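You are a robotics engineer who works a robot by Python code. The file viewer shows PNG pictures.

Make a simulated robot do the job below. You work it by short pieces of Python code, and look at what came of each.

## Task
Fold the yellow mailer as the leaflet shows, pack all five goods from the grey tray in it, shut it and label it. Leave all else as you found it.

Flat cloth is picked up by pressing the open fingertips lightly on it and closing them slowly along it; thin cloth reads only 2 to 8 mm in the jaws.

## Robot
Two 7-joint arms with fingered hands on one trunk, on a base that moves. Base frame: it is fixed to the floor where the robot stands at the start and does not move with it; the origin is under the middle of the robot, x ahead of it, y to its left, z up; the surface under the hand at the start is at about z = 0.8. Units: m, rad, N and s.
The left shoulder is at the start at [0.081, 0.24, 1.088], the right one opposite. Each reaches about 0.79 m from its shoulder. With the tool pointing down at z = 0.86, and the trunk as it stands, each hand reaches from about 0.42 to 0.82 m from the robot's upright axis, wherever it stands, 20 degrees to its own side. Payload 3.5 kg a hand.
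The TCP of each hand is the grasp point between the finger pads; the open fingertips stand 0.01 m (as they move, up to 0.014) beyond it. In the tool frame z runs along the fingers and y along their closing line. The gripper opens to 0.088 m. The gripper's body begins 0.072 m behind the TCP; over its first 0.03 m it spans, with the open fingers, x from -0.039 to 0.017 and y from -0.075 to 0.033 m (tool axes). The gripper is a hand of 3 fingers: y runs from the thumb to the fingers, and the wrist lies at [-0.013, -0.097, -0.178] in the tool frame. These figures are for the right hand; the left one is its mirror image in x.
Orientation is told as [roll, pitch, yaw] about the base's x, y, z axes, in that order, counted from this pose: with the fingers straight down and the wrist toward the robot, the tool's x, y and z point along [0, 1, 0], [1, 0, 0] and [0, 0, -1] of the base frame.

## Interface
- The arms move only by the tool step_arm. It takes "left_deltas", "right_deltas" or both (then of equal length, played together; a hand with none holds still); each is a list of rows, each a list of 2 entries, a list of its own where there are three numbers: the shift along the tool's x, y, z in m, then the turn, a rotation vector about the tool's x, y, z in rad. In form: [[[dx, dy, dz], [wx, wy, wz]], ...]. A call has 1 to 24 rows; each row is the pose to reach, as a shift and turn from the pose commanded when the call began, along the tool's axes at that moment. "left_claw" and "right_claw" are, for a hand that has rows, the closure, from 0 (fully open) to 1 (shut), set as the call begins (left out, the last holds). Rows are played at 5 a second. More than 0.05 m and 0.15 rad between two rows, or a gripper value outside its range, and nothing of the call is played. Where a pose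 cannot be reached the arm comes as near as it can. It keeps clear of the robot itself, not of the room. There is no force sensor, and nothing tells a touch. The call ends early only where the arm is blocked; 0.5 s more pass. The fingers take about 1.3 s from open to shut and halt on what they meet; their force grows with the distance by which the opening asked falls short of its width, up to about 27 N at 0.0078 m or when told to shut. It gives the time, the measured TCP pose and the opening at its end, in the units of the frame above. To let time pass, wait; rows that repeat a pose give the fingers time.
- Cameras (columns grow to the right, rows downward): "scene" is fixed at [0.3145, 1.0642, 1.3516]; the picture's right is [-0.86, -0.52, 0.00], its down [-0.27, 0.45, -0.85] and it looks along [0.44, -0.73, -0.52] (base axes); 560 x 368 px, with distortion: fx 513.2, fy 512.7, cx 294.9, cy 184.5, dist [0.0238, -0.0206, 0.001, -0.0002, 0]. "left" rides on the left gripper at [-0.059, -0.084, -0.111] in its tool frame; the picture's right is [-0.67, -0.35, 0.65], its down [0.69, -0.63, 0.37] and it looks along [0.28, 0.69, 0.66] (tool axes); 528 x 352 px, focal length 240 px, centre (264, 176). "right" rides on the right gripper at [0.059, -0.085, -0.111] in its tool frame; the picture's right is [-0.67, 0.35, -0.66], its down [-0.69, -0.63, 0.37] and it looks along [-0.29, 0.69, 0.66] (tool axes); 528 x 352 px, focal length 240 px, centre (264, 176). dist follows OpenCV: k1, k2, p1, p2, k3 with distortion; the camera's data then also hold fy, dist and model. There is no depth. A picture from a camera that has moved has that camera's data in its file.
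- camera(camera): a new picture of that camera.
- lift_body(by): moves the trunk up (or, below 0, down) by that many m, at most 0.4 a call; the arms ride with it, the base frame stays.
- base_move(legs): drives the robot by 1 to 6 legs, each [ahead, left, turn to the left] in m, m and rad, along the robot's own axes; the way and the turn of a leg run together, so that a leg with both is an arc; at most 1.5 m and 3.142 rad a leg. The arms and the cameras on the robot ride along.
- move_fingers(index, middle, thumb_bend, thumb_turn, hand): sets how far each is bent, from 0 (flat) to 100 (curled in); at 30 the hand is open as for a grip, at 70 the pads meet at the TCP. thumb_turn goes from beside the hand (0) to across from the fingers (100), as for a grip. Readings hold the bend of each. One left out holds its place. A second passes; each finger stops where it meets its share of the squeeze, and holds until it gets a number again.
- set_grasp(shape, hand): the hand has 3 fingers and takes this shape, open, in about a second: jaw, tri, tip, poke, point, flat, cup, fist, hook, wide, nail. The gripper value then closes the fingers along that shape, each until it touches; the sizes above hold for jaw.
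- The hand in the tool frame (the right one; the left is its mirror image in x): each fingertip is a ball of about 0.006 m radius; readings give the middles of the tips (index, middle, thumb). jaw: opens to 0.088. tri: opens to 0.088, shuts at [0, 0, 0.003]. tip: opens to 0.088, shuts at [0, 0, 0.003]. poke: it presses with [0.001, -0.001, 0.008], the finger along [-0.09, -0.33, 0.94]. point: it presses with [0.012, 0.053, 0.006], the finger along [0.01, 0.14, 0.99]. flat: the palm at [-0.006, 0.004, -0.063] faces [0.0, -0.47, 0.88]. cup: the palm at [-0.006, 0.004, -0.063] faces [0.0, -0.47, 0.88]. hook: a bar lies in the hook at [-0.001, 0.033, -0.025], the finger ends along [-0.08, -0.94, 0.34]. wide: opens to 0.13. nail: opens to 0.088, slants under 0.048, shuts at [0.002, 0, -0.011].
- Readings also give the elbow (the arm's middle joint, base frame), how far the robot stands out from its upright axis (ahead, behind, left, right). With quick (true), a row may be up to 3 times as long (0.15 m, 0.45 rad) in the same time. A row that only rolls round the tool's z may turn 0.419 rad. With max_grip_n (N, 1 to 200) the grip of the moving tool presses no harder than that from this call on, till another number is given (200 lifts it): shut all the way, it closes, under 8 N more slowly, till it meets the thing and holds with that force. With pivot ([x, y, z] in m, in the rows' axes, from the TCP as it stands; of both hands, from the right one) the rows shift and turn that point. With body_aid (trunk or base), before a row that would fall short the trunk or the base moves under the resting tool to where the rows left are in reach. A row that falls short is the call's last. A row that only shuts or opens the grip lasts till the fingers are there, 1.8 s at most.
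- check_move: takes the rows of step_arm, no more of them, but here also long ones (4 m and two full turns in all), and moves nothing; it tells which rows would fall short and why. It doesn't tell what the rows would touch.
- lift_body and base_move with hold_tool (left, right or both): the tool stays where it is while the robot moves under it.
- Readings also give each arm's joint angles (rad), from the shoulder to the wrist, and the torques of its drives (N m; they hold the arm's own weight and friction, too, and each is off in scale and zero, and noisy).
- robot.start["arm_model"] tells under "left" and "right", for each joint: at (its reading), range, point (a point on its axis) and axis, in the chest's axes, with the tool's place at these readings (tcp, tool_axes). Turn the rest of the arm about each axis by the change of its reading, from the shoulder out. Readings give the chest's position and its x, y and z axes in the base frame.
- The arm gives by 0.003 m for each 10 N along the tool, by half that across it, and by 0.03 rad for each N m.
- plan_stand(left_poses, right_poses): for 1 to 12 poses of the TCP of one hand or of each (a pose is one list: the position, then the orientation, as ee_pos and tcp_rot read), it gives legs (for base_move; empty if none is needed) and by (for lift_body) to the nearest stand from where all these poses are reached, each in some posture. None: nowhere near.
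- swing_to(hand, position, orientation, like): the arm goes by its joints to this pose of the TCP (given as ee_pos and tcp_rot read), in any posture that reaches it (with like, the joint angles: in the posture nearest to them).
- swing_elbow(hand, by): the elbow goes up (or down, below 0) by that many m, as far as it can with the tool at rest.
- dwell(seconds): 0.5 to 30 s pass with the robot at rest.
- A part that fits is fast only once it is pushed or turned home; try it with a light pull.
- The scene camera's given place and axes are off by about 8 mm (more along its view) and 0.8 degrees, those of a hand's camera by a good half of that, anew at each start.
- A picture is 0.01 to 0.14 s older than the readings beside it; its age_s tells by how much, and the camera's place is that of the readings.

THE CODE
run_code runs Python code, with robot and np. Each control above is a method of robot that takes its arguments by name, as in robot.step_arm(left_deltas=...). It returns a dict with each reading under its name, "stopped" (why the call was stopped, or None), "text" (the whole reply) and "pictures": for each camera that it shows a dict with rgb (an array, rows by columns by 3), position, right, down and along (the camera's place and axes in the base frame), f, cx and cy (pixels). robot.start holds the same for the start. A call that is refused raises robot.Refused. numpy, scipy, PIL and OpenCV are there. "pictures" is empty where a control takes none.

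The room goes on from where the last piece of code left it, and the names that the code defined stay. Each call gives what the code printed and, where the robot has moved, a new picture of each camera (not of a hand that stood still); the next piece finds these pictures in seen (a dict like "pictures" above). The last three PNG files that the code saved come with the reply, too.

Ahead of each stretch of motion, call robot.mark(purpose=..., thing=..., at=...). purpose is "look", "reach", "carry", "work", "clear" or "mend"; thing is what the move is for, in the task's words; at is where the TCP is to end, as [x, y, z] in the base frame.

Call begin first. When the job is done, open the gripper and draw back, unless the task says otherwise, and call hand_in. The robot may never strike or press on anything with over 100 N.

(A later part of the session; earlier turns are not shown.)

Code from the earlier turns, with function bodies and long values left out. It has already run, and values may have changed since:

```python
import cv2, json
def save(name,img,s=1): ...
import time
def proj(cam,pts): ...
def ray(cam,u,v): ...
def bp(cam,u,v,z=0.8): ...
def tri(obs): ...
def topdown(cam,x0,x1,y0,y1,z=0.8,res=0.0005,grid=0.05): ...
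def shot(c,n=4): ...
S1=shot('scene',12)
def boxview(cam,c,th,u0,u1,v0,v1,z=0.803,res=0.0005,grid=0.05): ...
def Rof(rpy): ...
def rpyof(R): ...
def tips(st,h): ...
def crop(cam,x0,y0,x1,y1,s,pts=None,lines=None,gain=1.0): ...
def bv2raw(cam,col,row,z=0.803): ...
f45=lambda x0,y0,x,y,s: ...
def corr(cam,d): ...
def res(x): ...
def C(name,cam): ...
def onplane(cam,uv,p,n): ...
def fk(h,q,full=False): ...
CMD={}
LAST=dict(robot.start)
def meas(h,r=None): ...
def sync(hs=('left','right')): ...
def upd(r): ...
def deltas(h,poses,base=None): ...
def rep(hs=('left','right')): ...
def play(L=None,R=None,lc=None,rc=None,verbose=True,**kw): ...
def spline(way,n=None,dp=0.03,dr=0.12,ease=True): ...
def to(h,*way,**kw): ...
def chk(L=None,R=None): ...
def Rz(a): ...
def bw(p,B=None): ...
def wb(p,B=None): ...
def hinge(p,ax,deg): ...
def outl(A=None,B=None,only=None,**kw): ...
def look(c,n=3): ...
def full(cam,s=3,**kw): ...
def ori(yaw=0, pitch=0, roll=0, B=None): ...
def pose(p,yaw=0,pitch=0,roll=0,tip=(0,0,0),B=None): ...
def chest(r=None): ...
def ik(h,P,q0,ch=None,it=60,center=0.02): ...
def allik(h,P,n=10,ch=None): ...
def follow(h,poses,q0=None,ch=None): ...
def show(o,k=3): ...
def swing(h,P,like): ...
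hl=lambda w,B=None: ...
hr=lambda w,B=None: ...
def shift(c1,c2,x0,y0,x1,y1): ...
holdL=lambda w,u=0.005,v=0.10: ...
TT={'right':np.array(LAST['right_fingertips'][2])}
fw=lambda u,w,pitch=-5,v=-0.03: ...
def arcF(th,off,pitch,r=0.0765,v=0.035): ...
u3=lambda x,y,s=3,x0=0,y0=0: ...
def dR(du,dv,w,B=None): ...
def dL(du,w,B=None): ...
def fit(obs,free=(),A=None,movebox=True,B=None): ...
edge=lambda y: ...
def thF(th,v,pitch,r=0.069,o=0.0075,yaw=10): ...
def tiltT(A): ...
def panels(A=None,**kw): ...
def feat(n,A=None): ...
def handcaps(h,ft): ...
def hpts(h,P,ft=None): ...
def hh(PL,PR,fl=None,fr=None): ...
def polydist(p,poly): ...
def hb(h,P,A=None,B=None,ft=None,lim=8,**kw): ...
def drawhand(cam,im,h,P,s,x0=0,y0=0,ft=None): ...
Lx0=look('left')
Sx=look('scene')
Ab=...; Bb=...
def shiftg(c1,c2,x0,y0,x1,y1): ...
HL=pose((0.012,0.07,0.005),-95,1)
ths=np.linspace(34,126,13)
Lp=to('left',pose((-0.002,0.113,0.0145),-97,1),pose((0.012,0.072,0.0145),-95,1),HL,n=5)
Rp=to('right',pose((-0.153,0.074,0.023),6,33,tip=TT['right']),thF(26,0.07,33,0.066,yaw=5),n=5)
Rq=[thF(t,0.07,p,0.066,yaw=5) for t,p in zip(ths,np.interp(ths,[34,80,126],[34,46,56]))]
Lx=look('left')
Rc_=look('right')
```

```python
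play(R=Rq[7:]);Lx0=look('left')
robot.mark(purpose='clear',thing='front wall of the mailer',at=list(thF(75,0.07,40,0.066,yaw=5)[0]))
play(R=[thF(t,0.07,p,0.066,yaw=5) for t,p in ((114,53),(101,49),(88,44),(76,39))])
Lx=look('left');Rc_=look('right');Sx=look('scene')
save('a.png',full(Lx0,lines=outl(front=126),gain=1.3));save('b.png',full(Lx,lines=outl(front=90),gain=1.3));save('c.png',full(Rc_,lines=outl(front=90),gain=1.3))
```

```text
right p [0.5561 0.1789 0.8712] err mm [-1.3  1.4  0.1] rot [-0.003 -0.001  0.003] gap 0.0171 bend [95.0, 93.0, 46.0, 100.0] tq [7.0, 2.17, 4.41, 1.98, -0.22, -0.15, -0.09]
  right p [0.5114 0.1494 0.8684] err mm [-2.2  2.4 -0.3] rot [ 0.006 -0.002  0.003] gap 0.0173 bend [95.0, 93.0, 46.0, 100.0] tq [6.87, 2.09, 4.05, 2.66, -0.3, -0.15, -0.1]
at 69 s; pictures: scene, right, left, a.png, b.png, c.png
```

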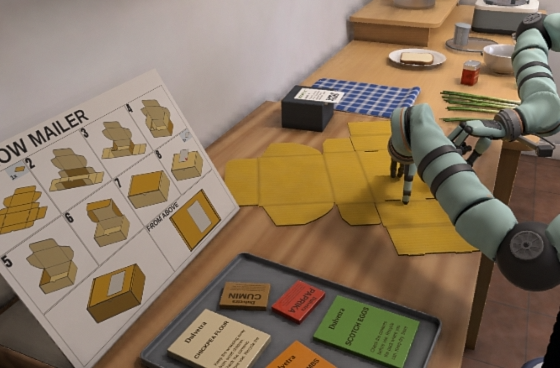

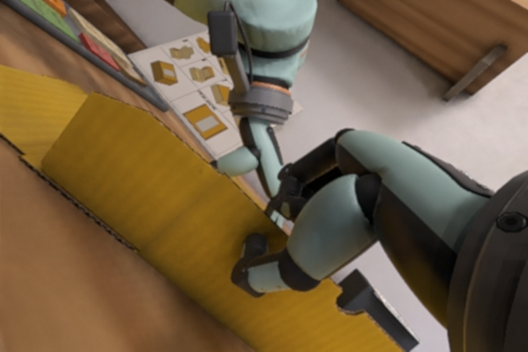

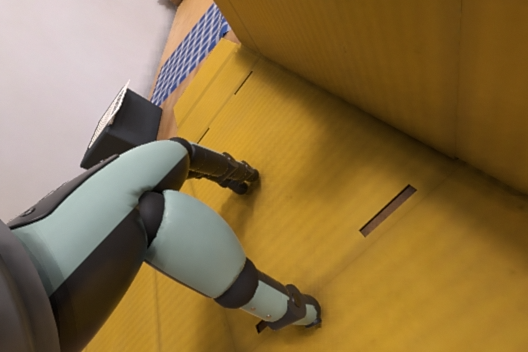

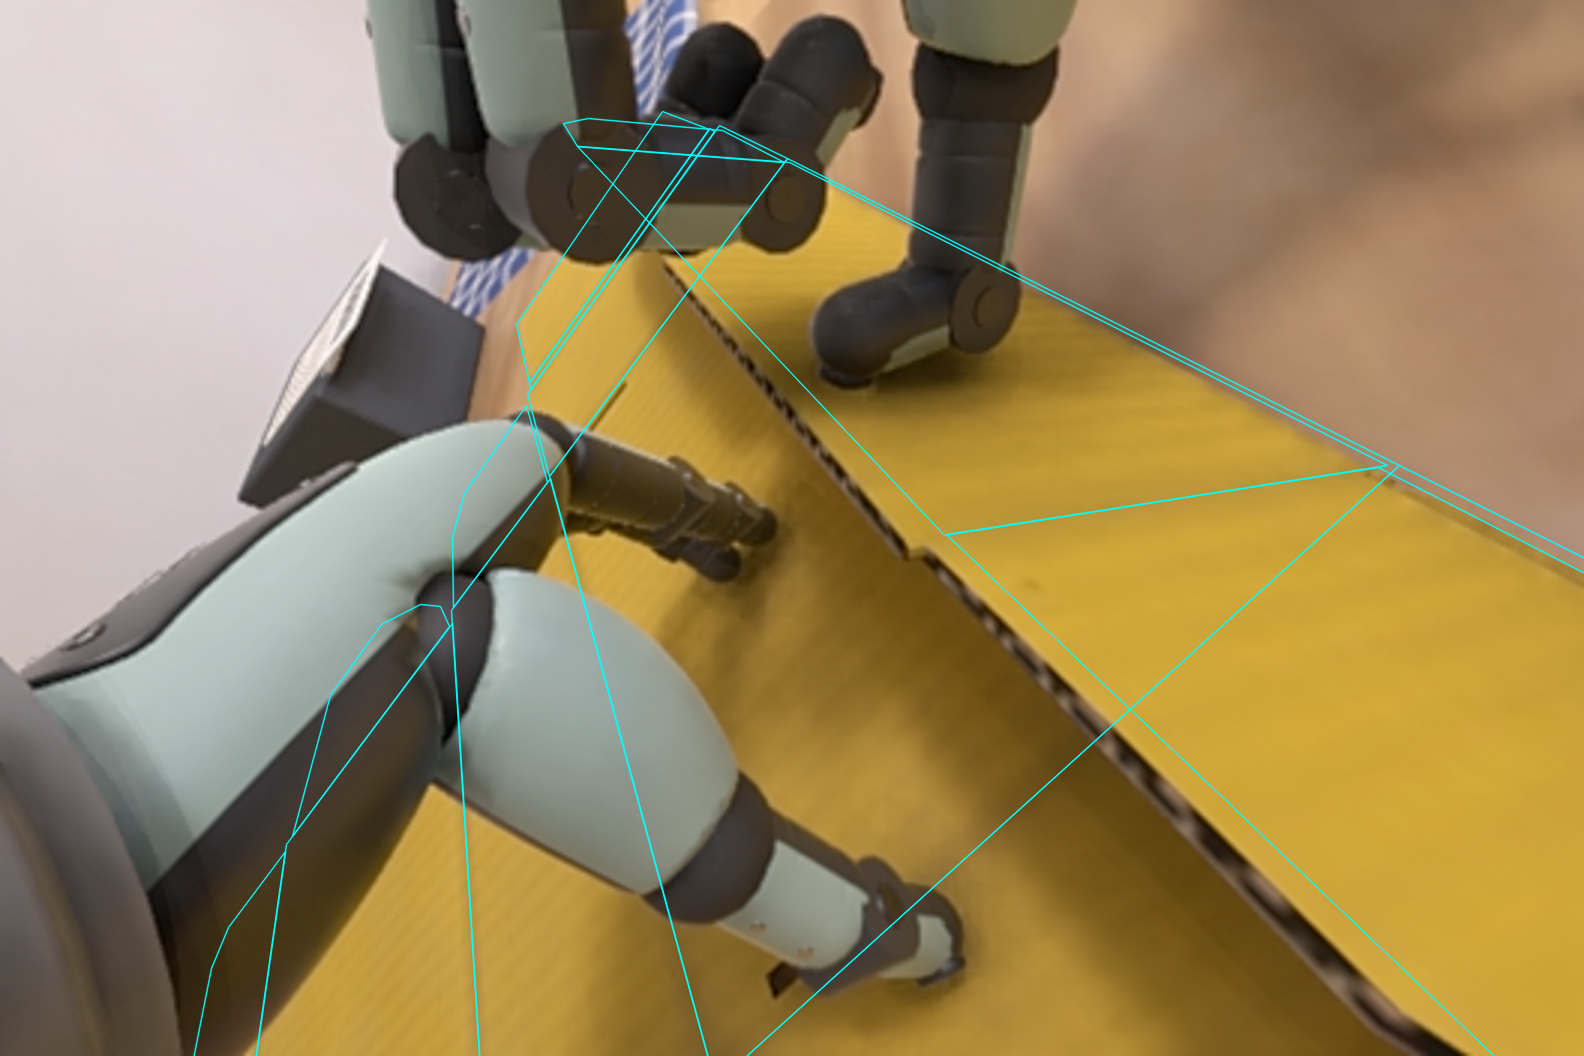

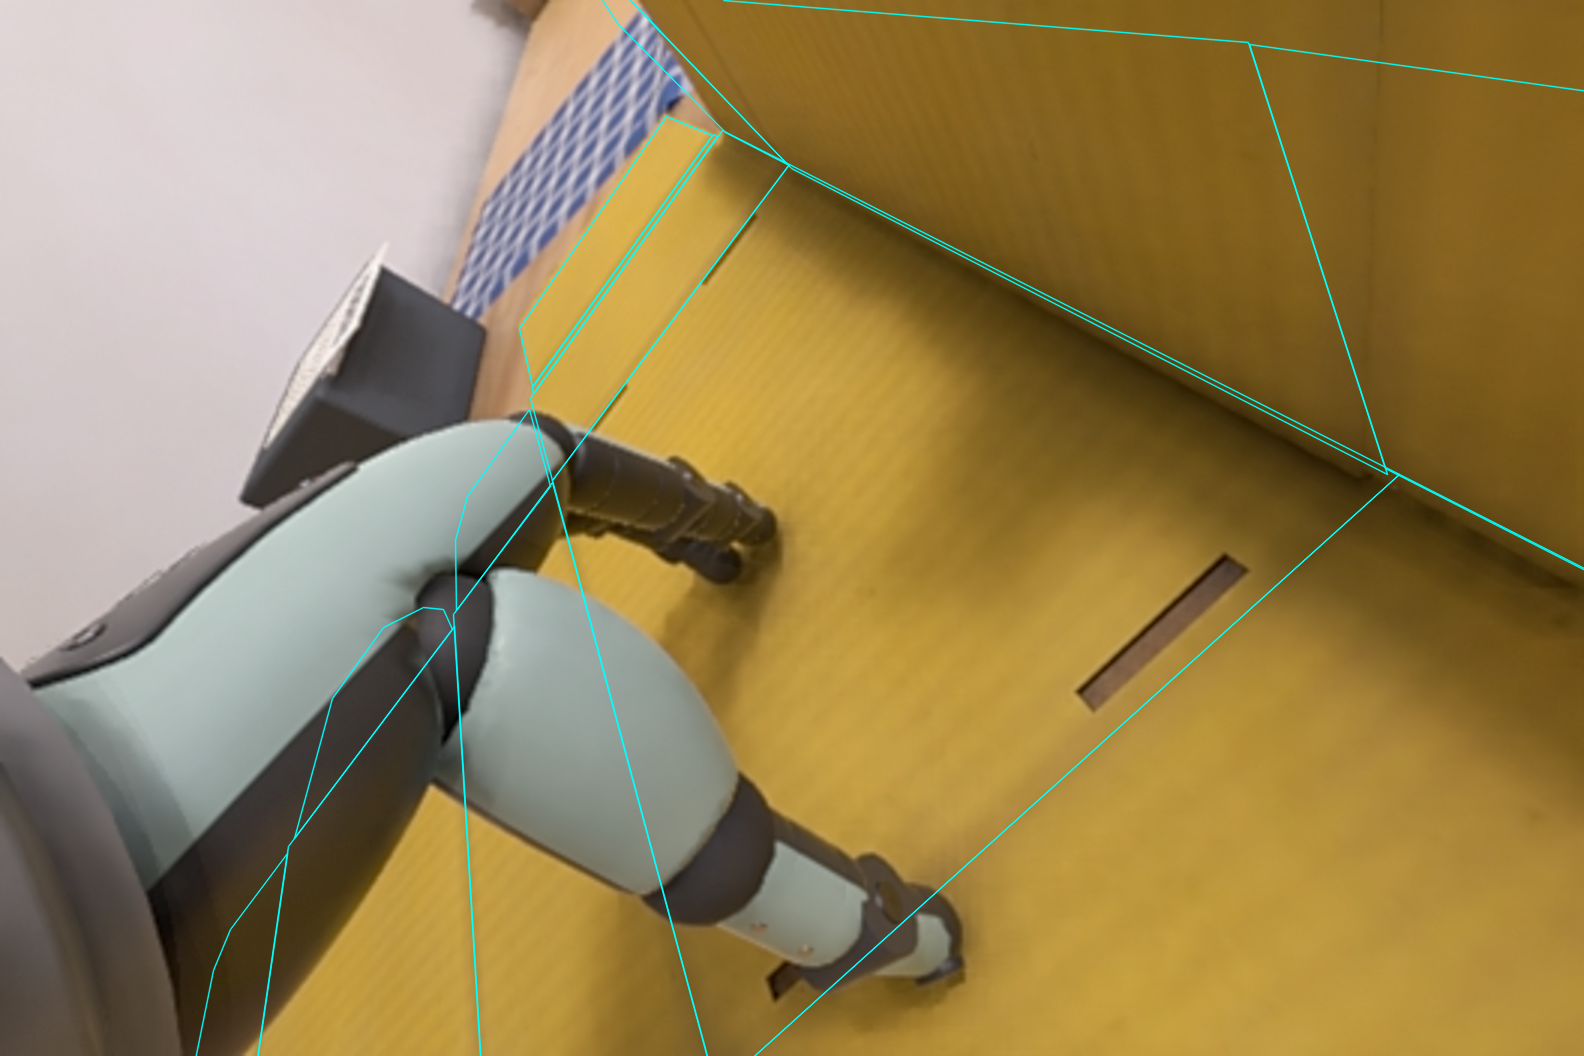

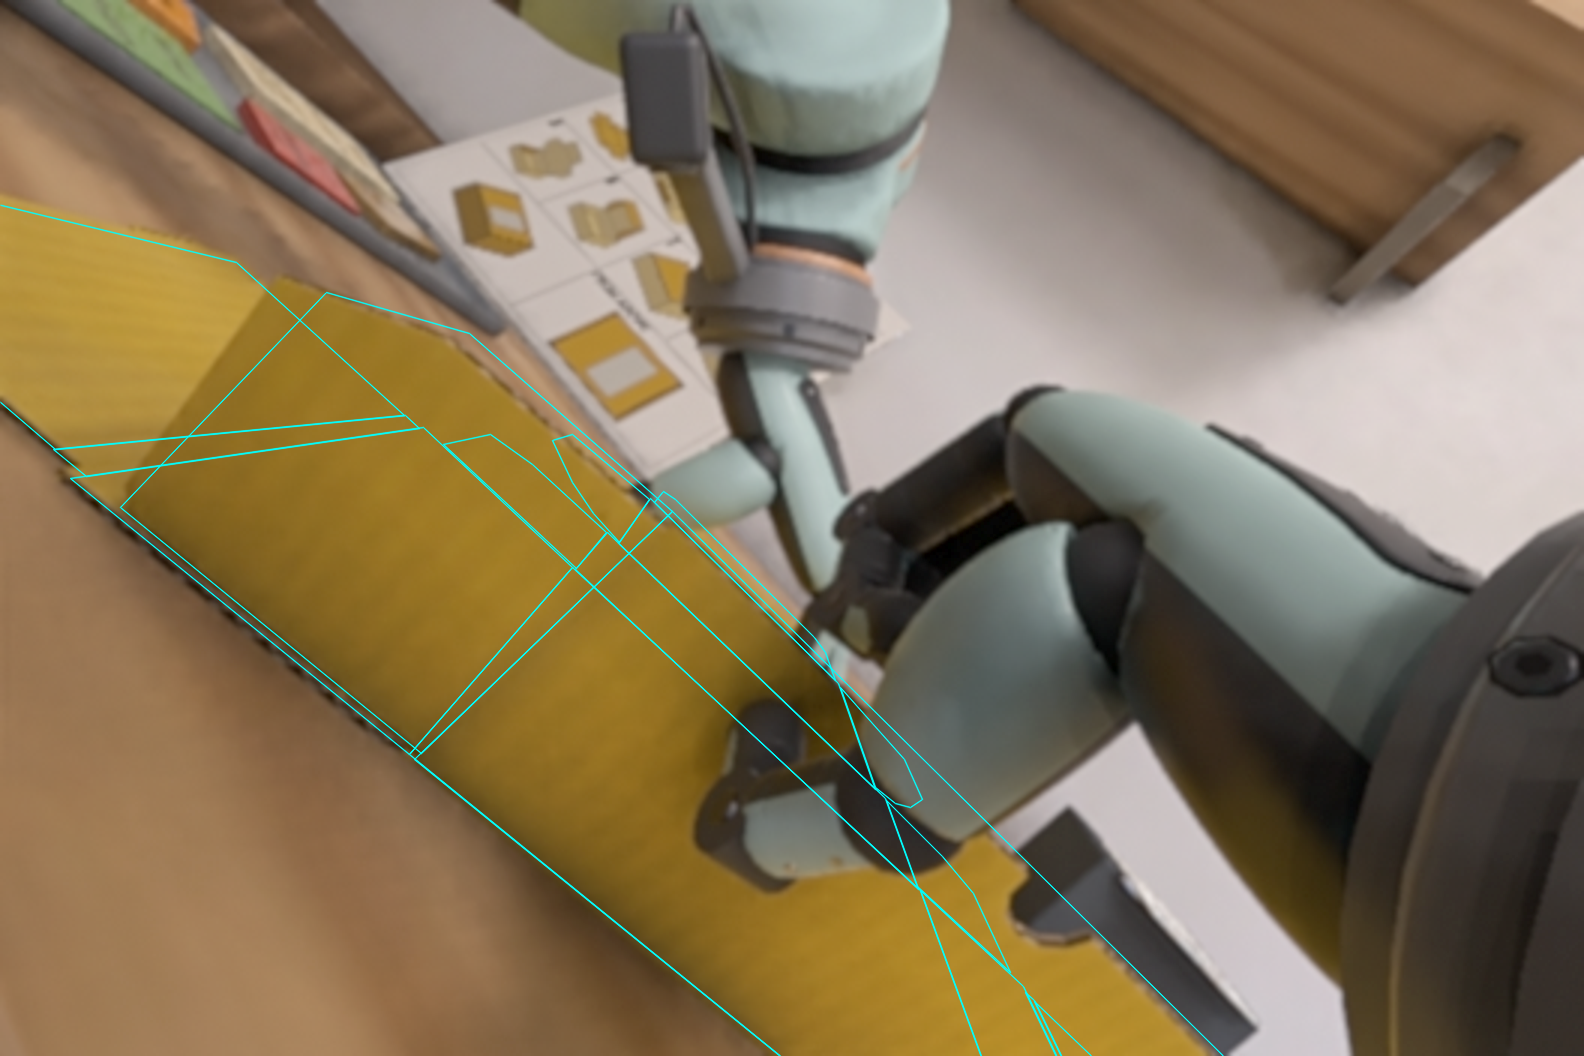

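```python
Ba,Aa=fit([(Lx0,'B2L',u3(770,990)),(Lx0,'B1R',u3(626,383)),(Lx0,('front',3),u3(905,560)),(Lx0,('iR',2),u3(663,116))],free=('front',),A=dict(front=126),movebox=False)
Bb,Ab=fit([(Rc_,('eFL',2),u3(282,277)),(Rc_,('front',3),u3(657,494))],free=('front',),A=dict(front=80),movebox=False)
play(R=[thF(t,0.07,p,0.066,yaw=5) for t,p in ((68,37),(60,35))])
Lx=look('left');Rc_=look('right')
save('b.png',full(Lx,lines=outl(front=70),gain=1.3));save('c.png',full(Rc_,lines=outl(front=70),gain=1.3))
```

```text
box [0.6167 0.1331] 35.0 {'front': np.float64(129.2)} res [ 2.4  0.2  0.1  0.1 10.3  2.5 -0.  -1.4]
box [0.6167 0.1331] 35.0 {'front': np.float64(81.3)} res [ 4.1  3.8  2.6 10.3]
  right p [0.4999 0.1383 0.8587] err mm [-0.6  0.4  0.5] rot [-0.001  0.    -0.001] gap 0.0173 bend [95.0, 93.0, 46.0, 100.0] tq [6.13, 1.91, 3.52, 3.1, -0.32, -0.12, -0.07]
at 73 s; pictures: scene, right, b.png, c.png
```

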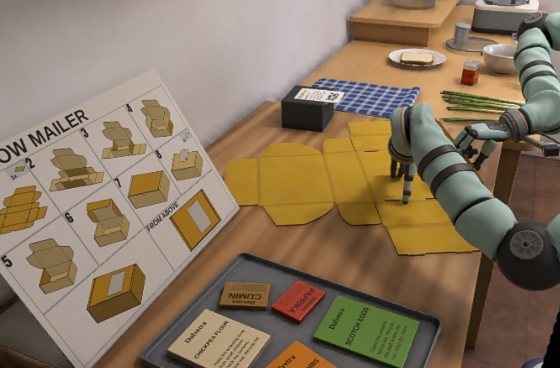

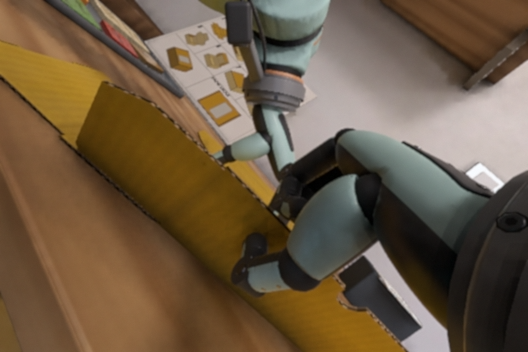

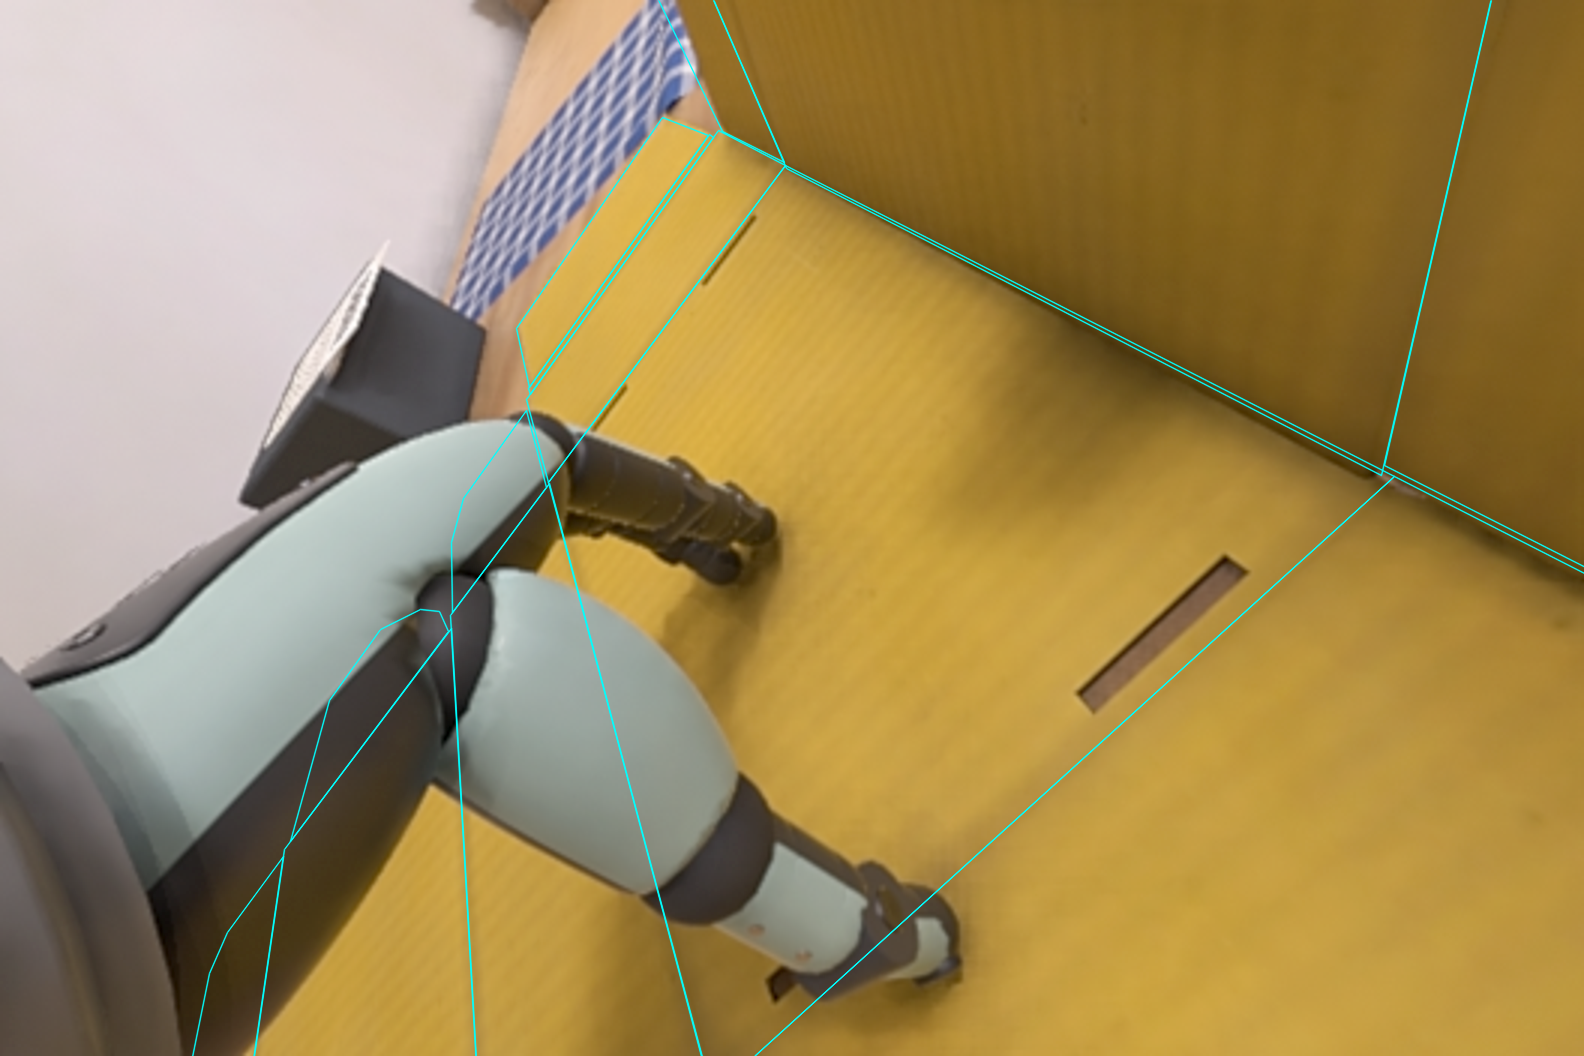

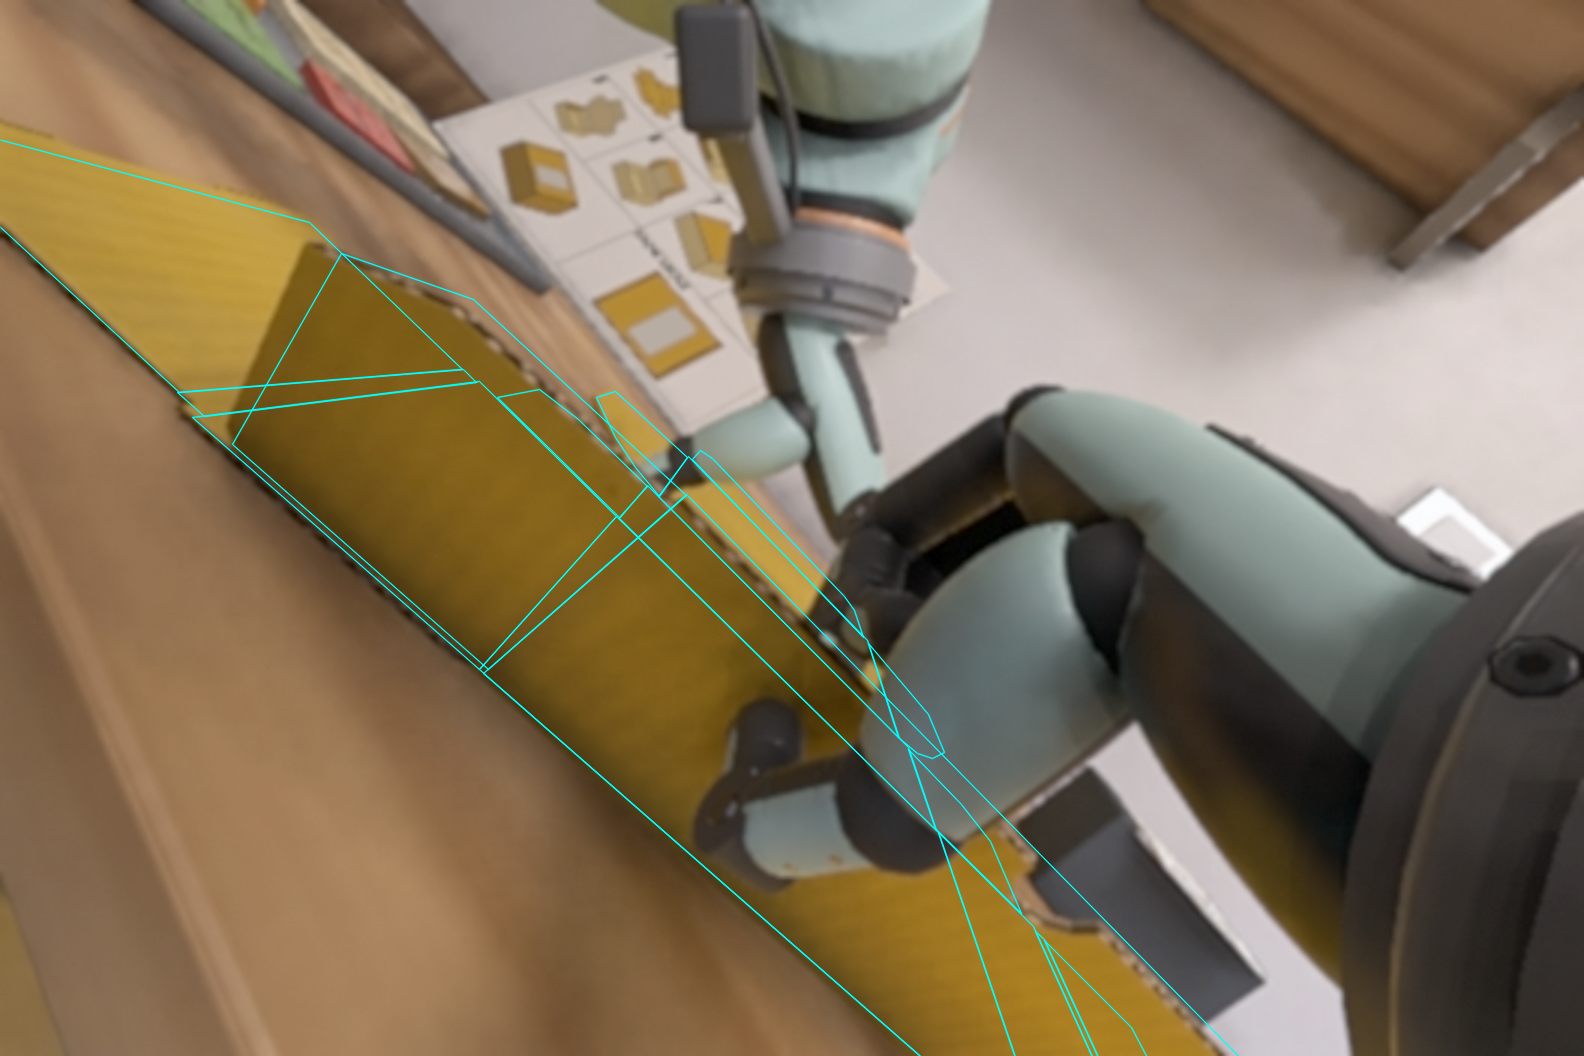

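```python
Bb,Ab=fit([(Rc_,('eFL',2),u3(315,245)),(Rc_,('front',3),u3(668,497))],free=('front',),A=dict(front=70),movebox=False)
play(R=[thF(t,0.07,p,0.066,yaw=5) for t,p in ((52,33),(45,31))])
t0=LAST['time_s'];Rc_=look('right',2);Lx=look('left',2)
save('b.png',full(Lx,lines=outl(front=60),gain=1.3));save('c.png',full(Rc_,lines=outl(front=60),gain=1.3))
```

```text
box [0.6167 0.1331] 35.0 {'front': np.float64(65.7)} res [2.1 4.1 2.4 3.7]
  right p [0.4886 0.1318 0.8465] err mm [-1.8  0.9  2. ] rot [ 0.004 -0.004  0.   ] gap 0.0188 bend [96.0, 93.0, 46.0, 100.0] tq [5.42, 2.78, 2.45, 1.07, 0.32, 0.08, -0.14]
at 77 s; pictures: scene, right, b.png, c.png
```

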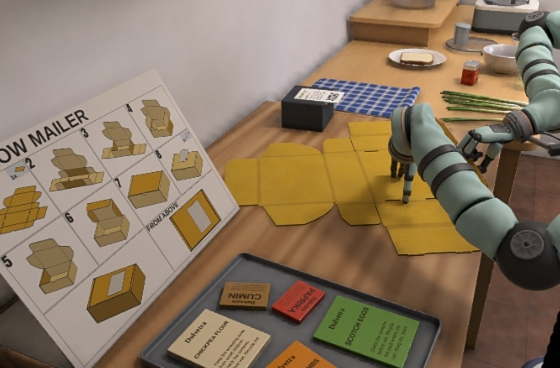

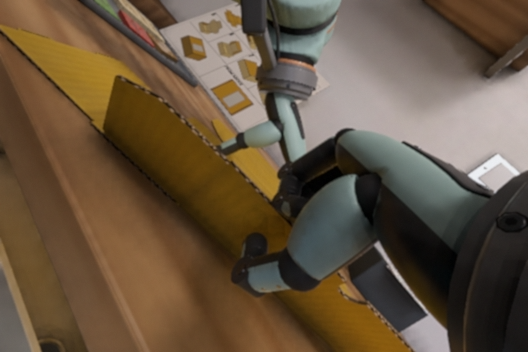

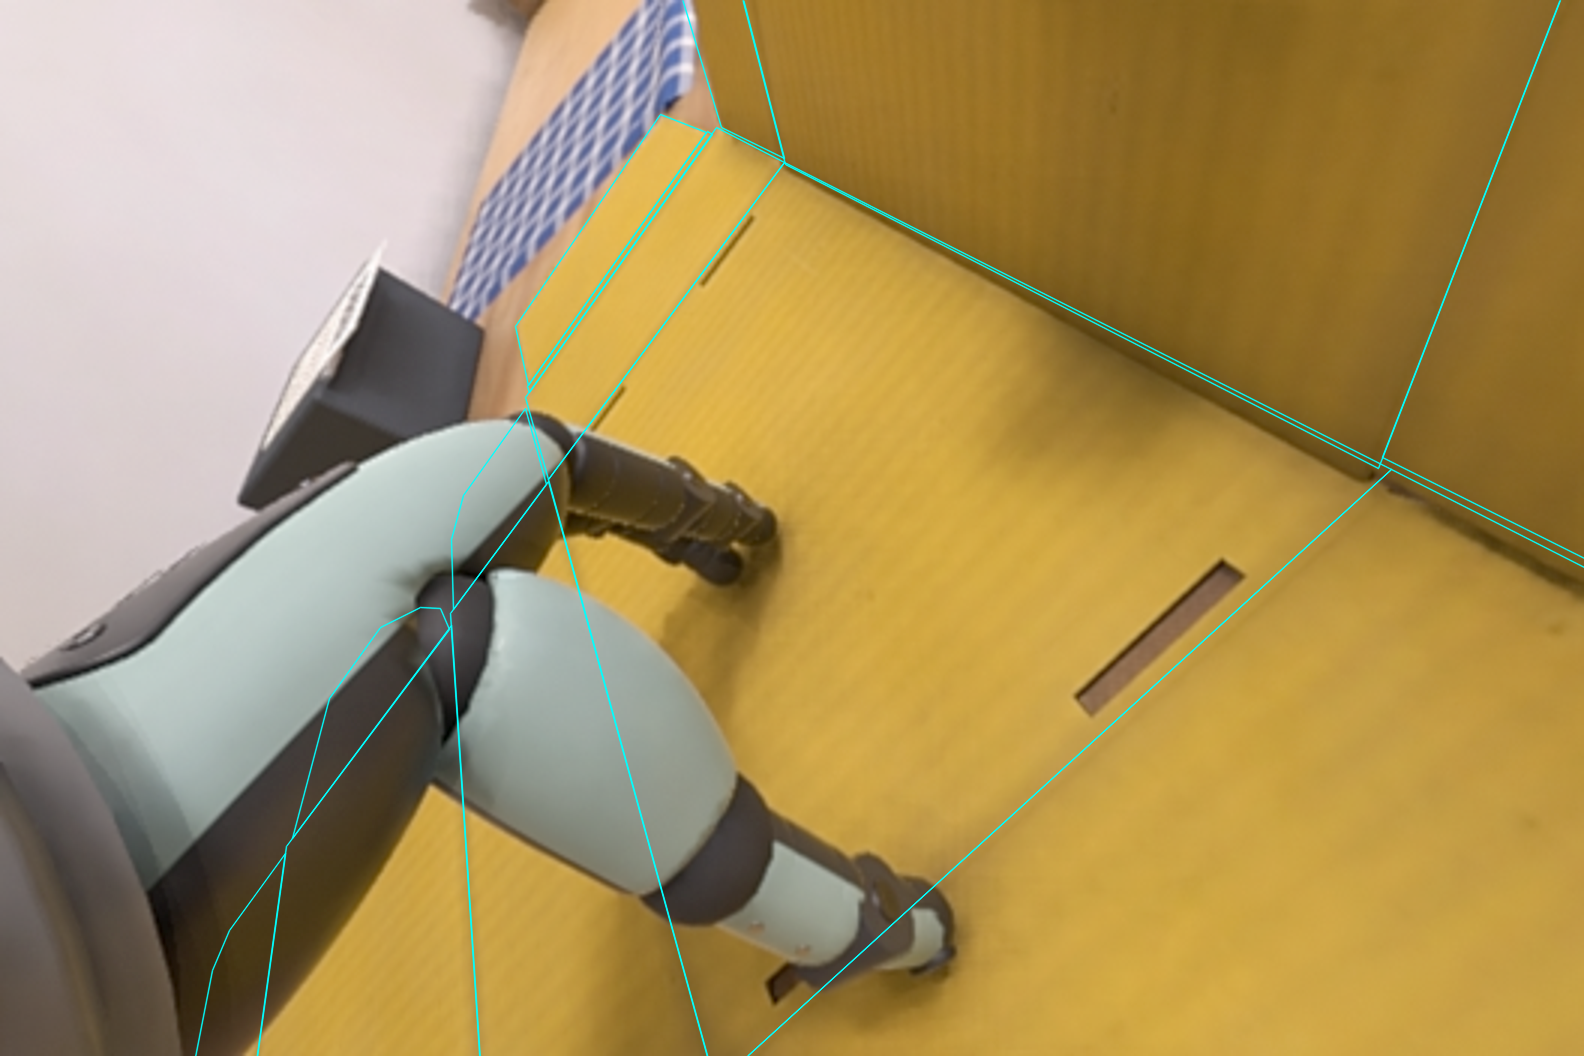

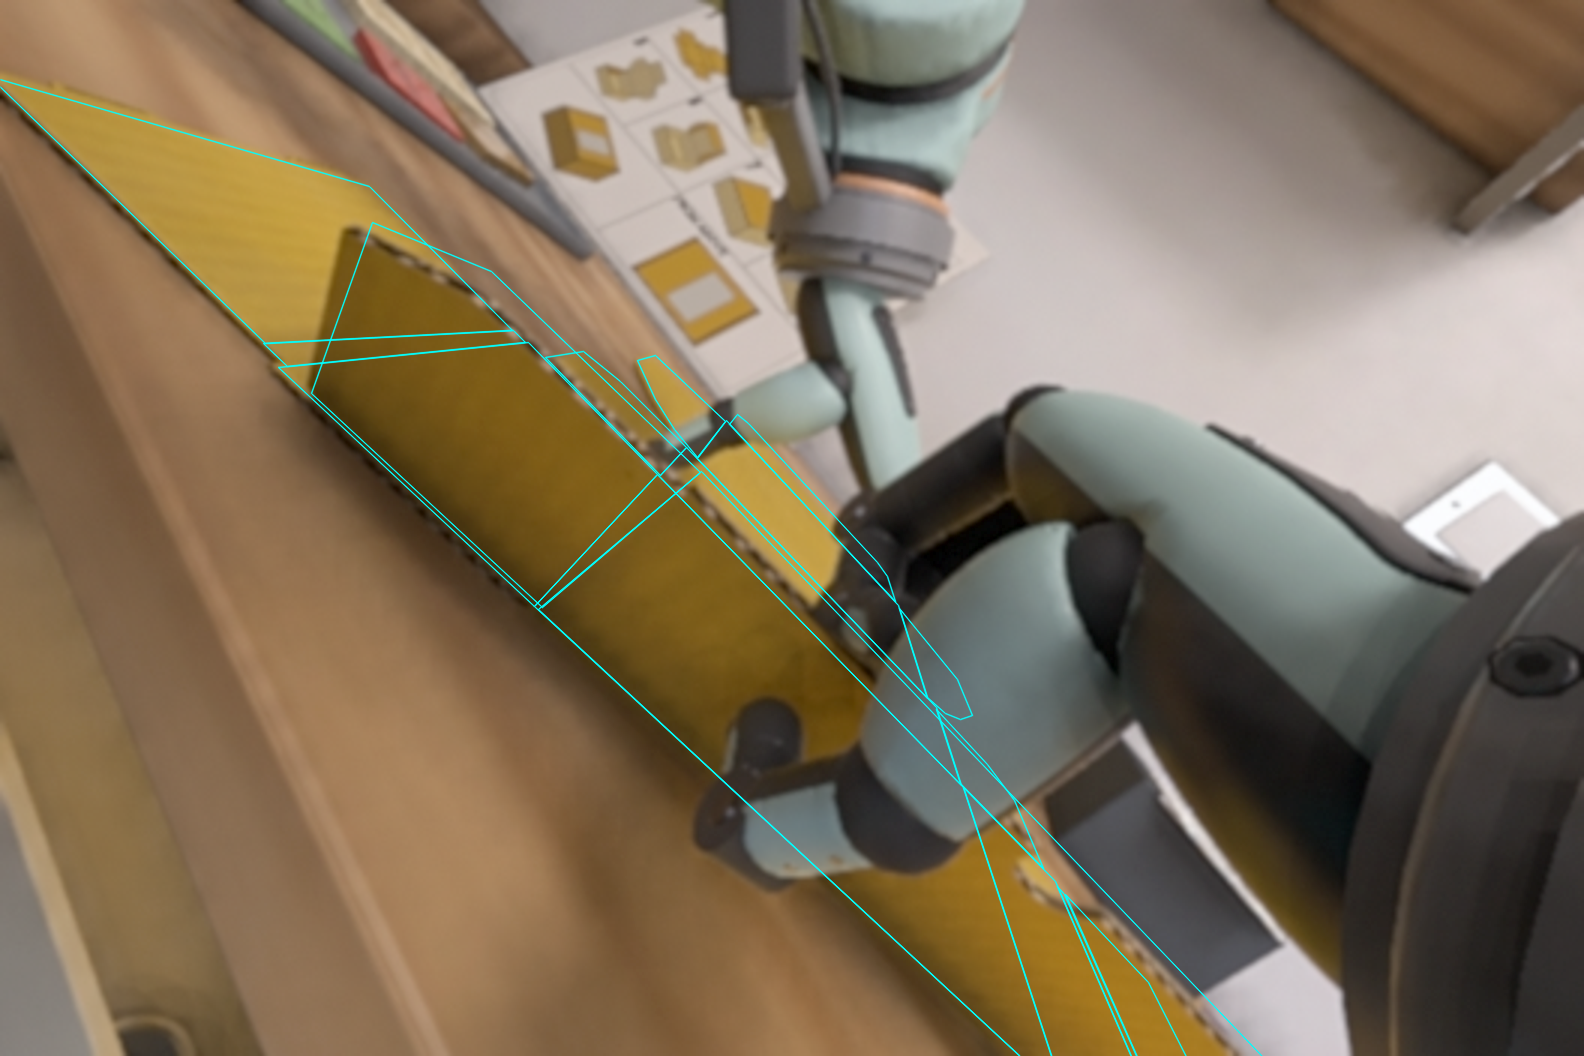

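```python
play(R=[thF(t,v,p,r,yaw=5) for t,v,p,r in ((50,0.068,31,0.078),(58,0.06,29,0.095),(66,0.045,25,0.112))])
Rc_=look('right',2);Lx=look('left',2)
save('b.png',full(Lx,lines=outl(front=85),gain=1.3));save('c.png',full(Rc_,lines=outl(front=85),gain=1.3))
```

```text
right p [0.5041 0.1103 0.8975] err mm [-0.4  0.1 -2.3] rot [0.003 0.002 0.002] gap 0.0178 bend [95.0, 93.0, 46.0, 100.0] tq [6.36, 2.53, 3.73, 1.95, -0.21, -0.02, -0.1]
at 82 s; pictures: scene, right, b.png, c.png
```

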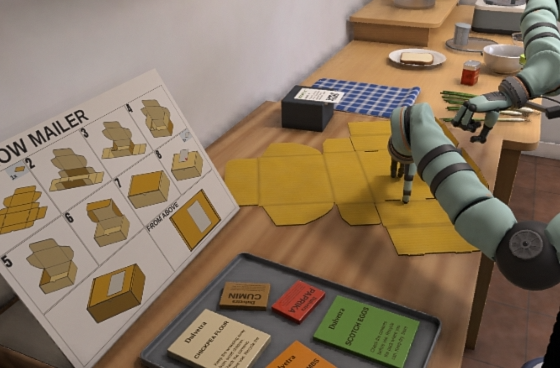

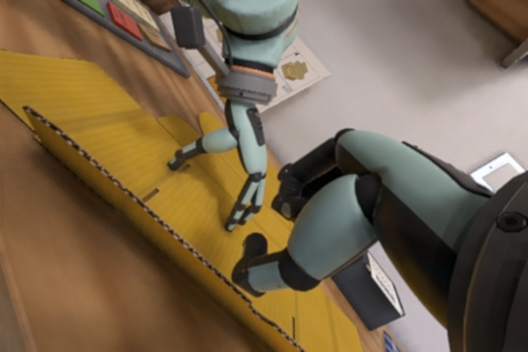

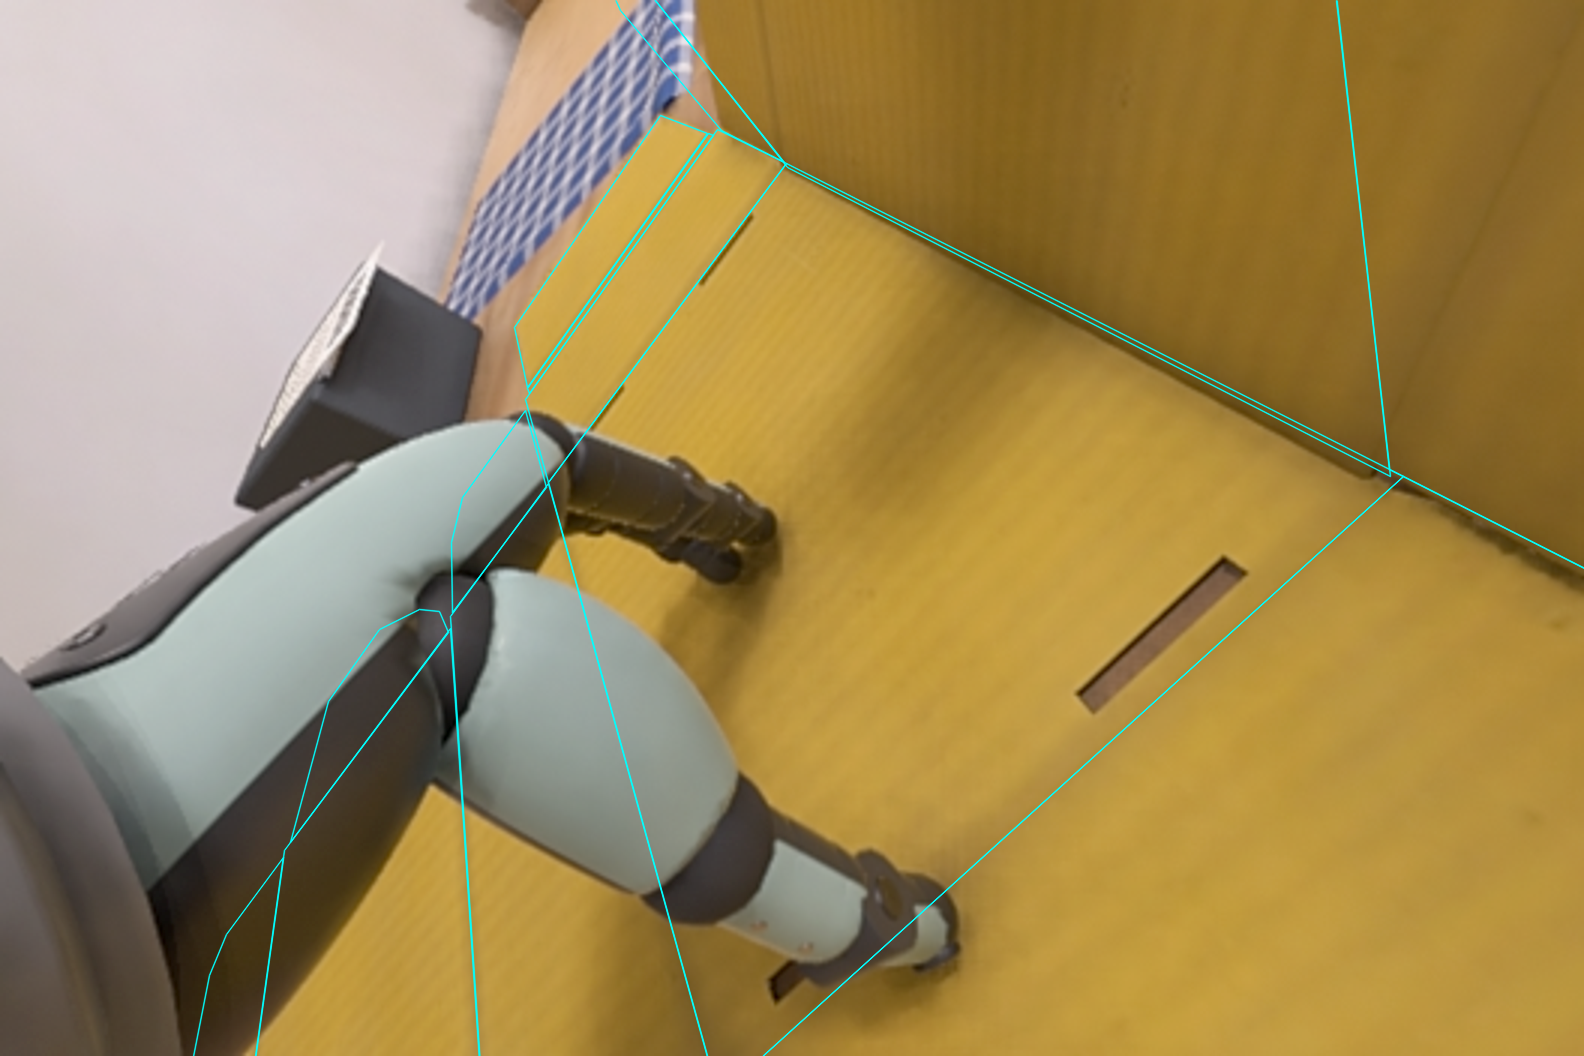

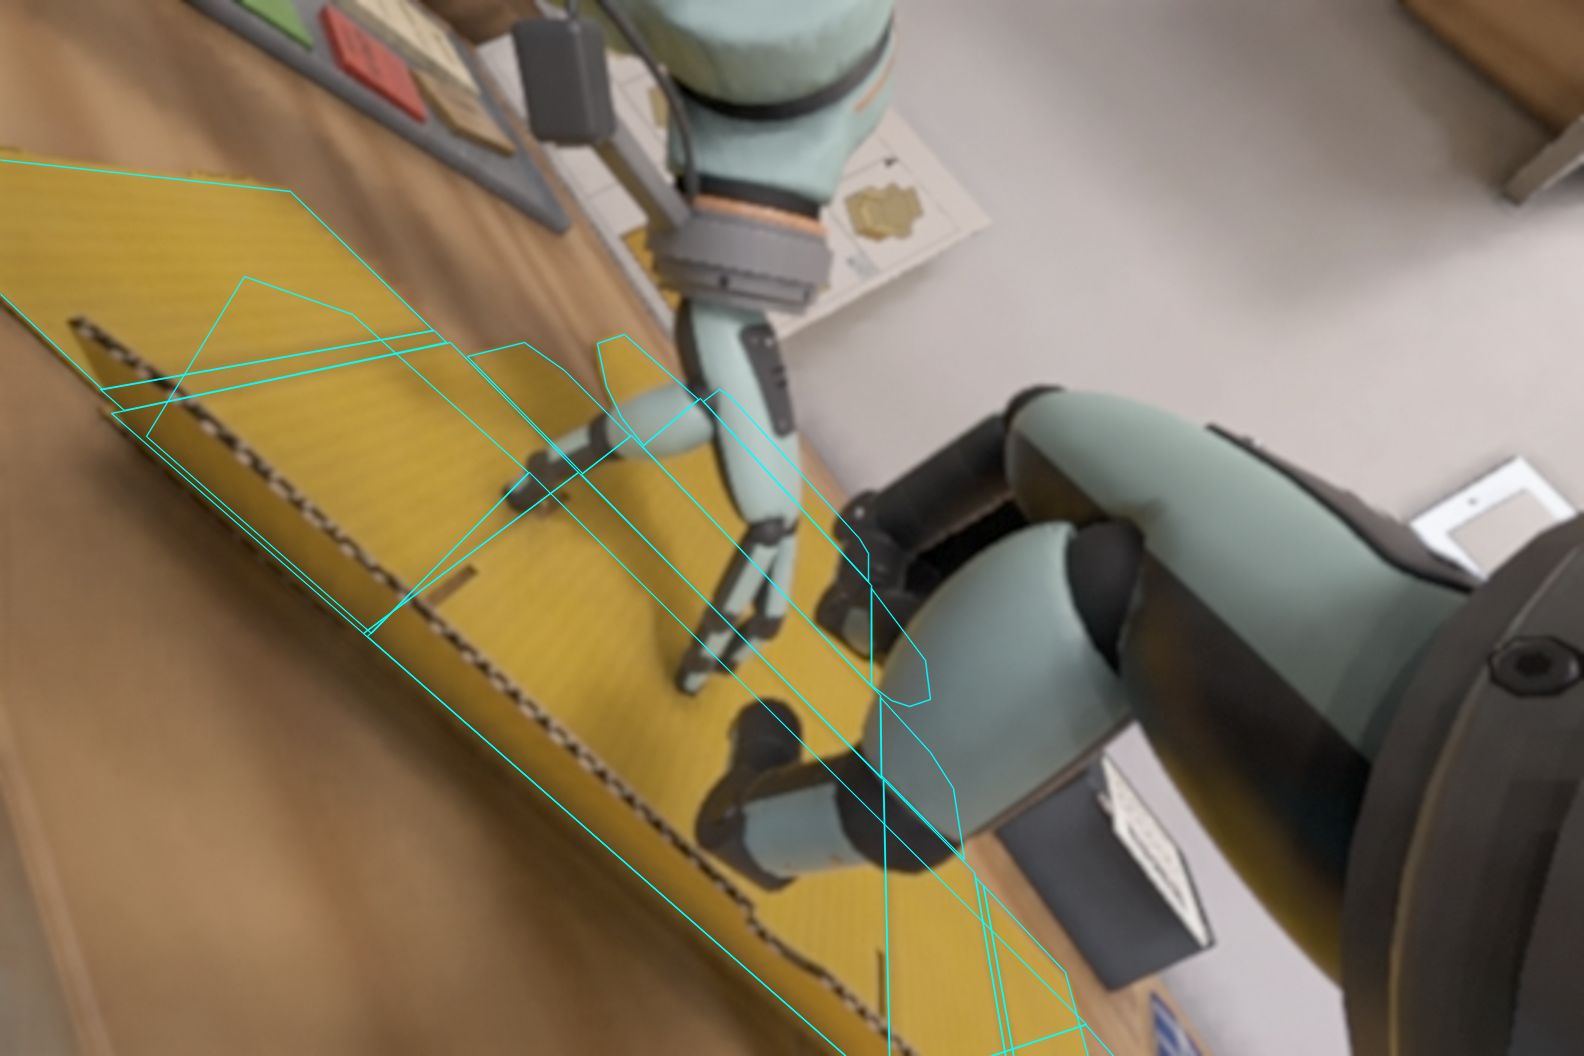

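```python
Bb,Ab=fit([(Rc_,('eFL',2),u3(78,318)),(Rc_,('front',3),u3(392,580))],free=('front',),A=dict(front=55),movebox=False)
outs=[]
for i in range(3):
    time.sleep(1.5);r=robot.camera(camera='right');c=C('right',r['pictures']['right']);outs.append(c);print(r.get('time_s'),shiftg(Rc_,c,15,95,70,140))
save('a.png',full(c,lines=outl(Ab),gain=1.3))
```

```text
box [0.6167 0.1331] 35.0 {'front': np.float64(53.1)} res [ 1.2  2.1 -0.7 -0.5]
None [0.1122 0.2133]
None [-0.1329 -0.0252]
None [0.0029 0.1438]
at 87 s; pictures: a.png
```

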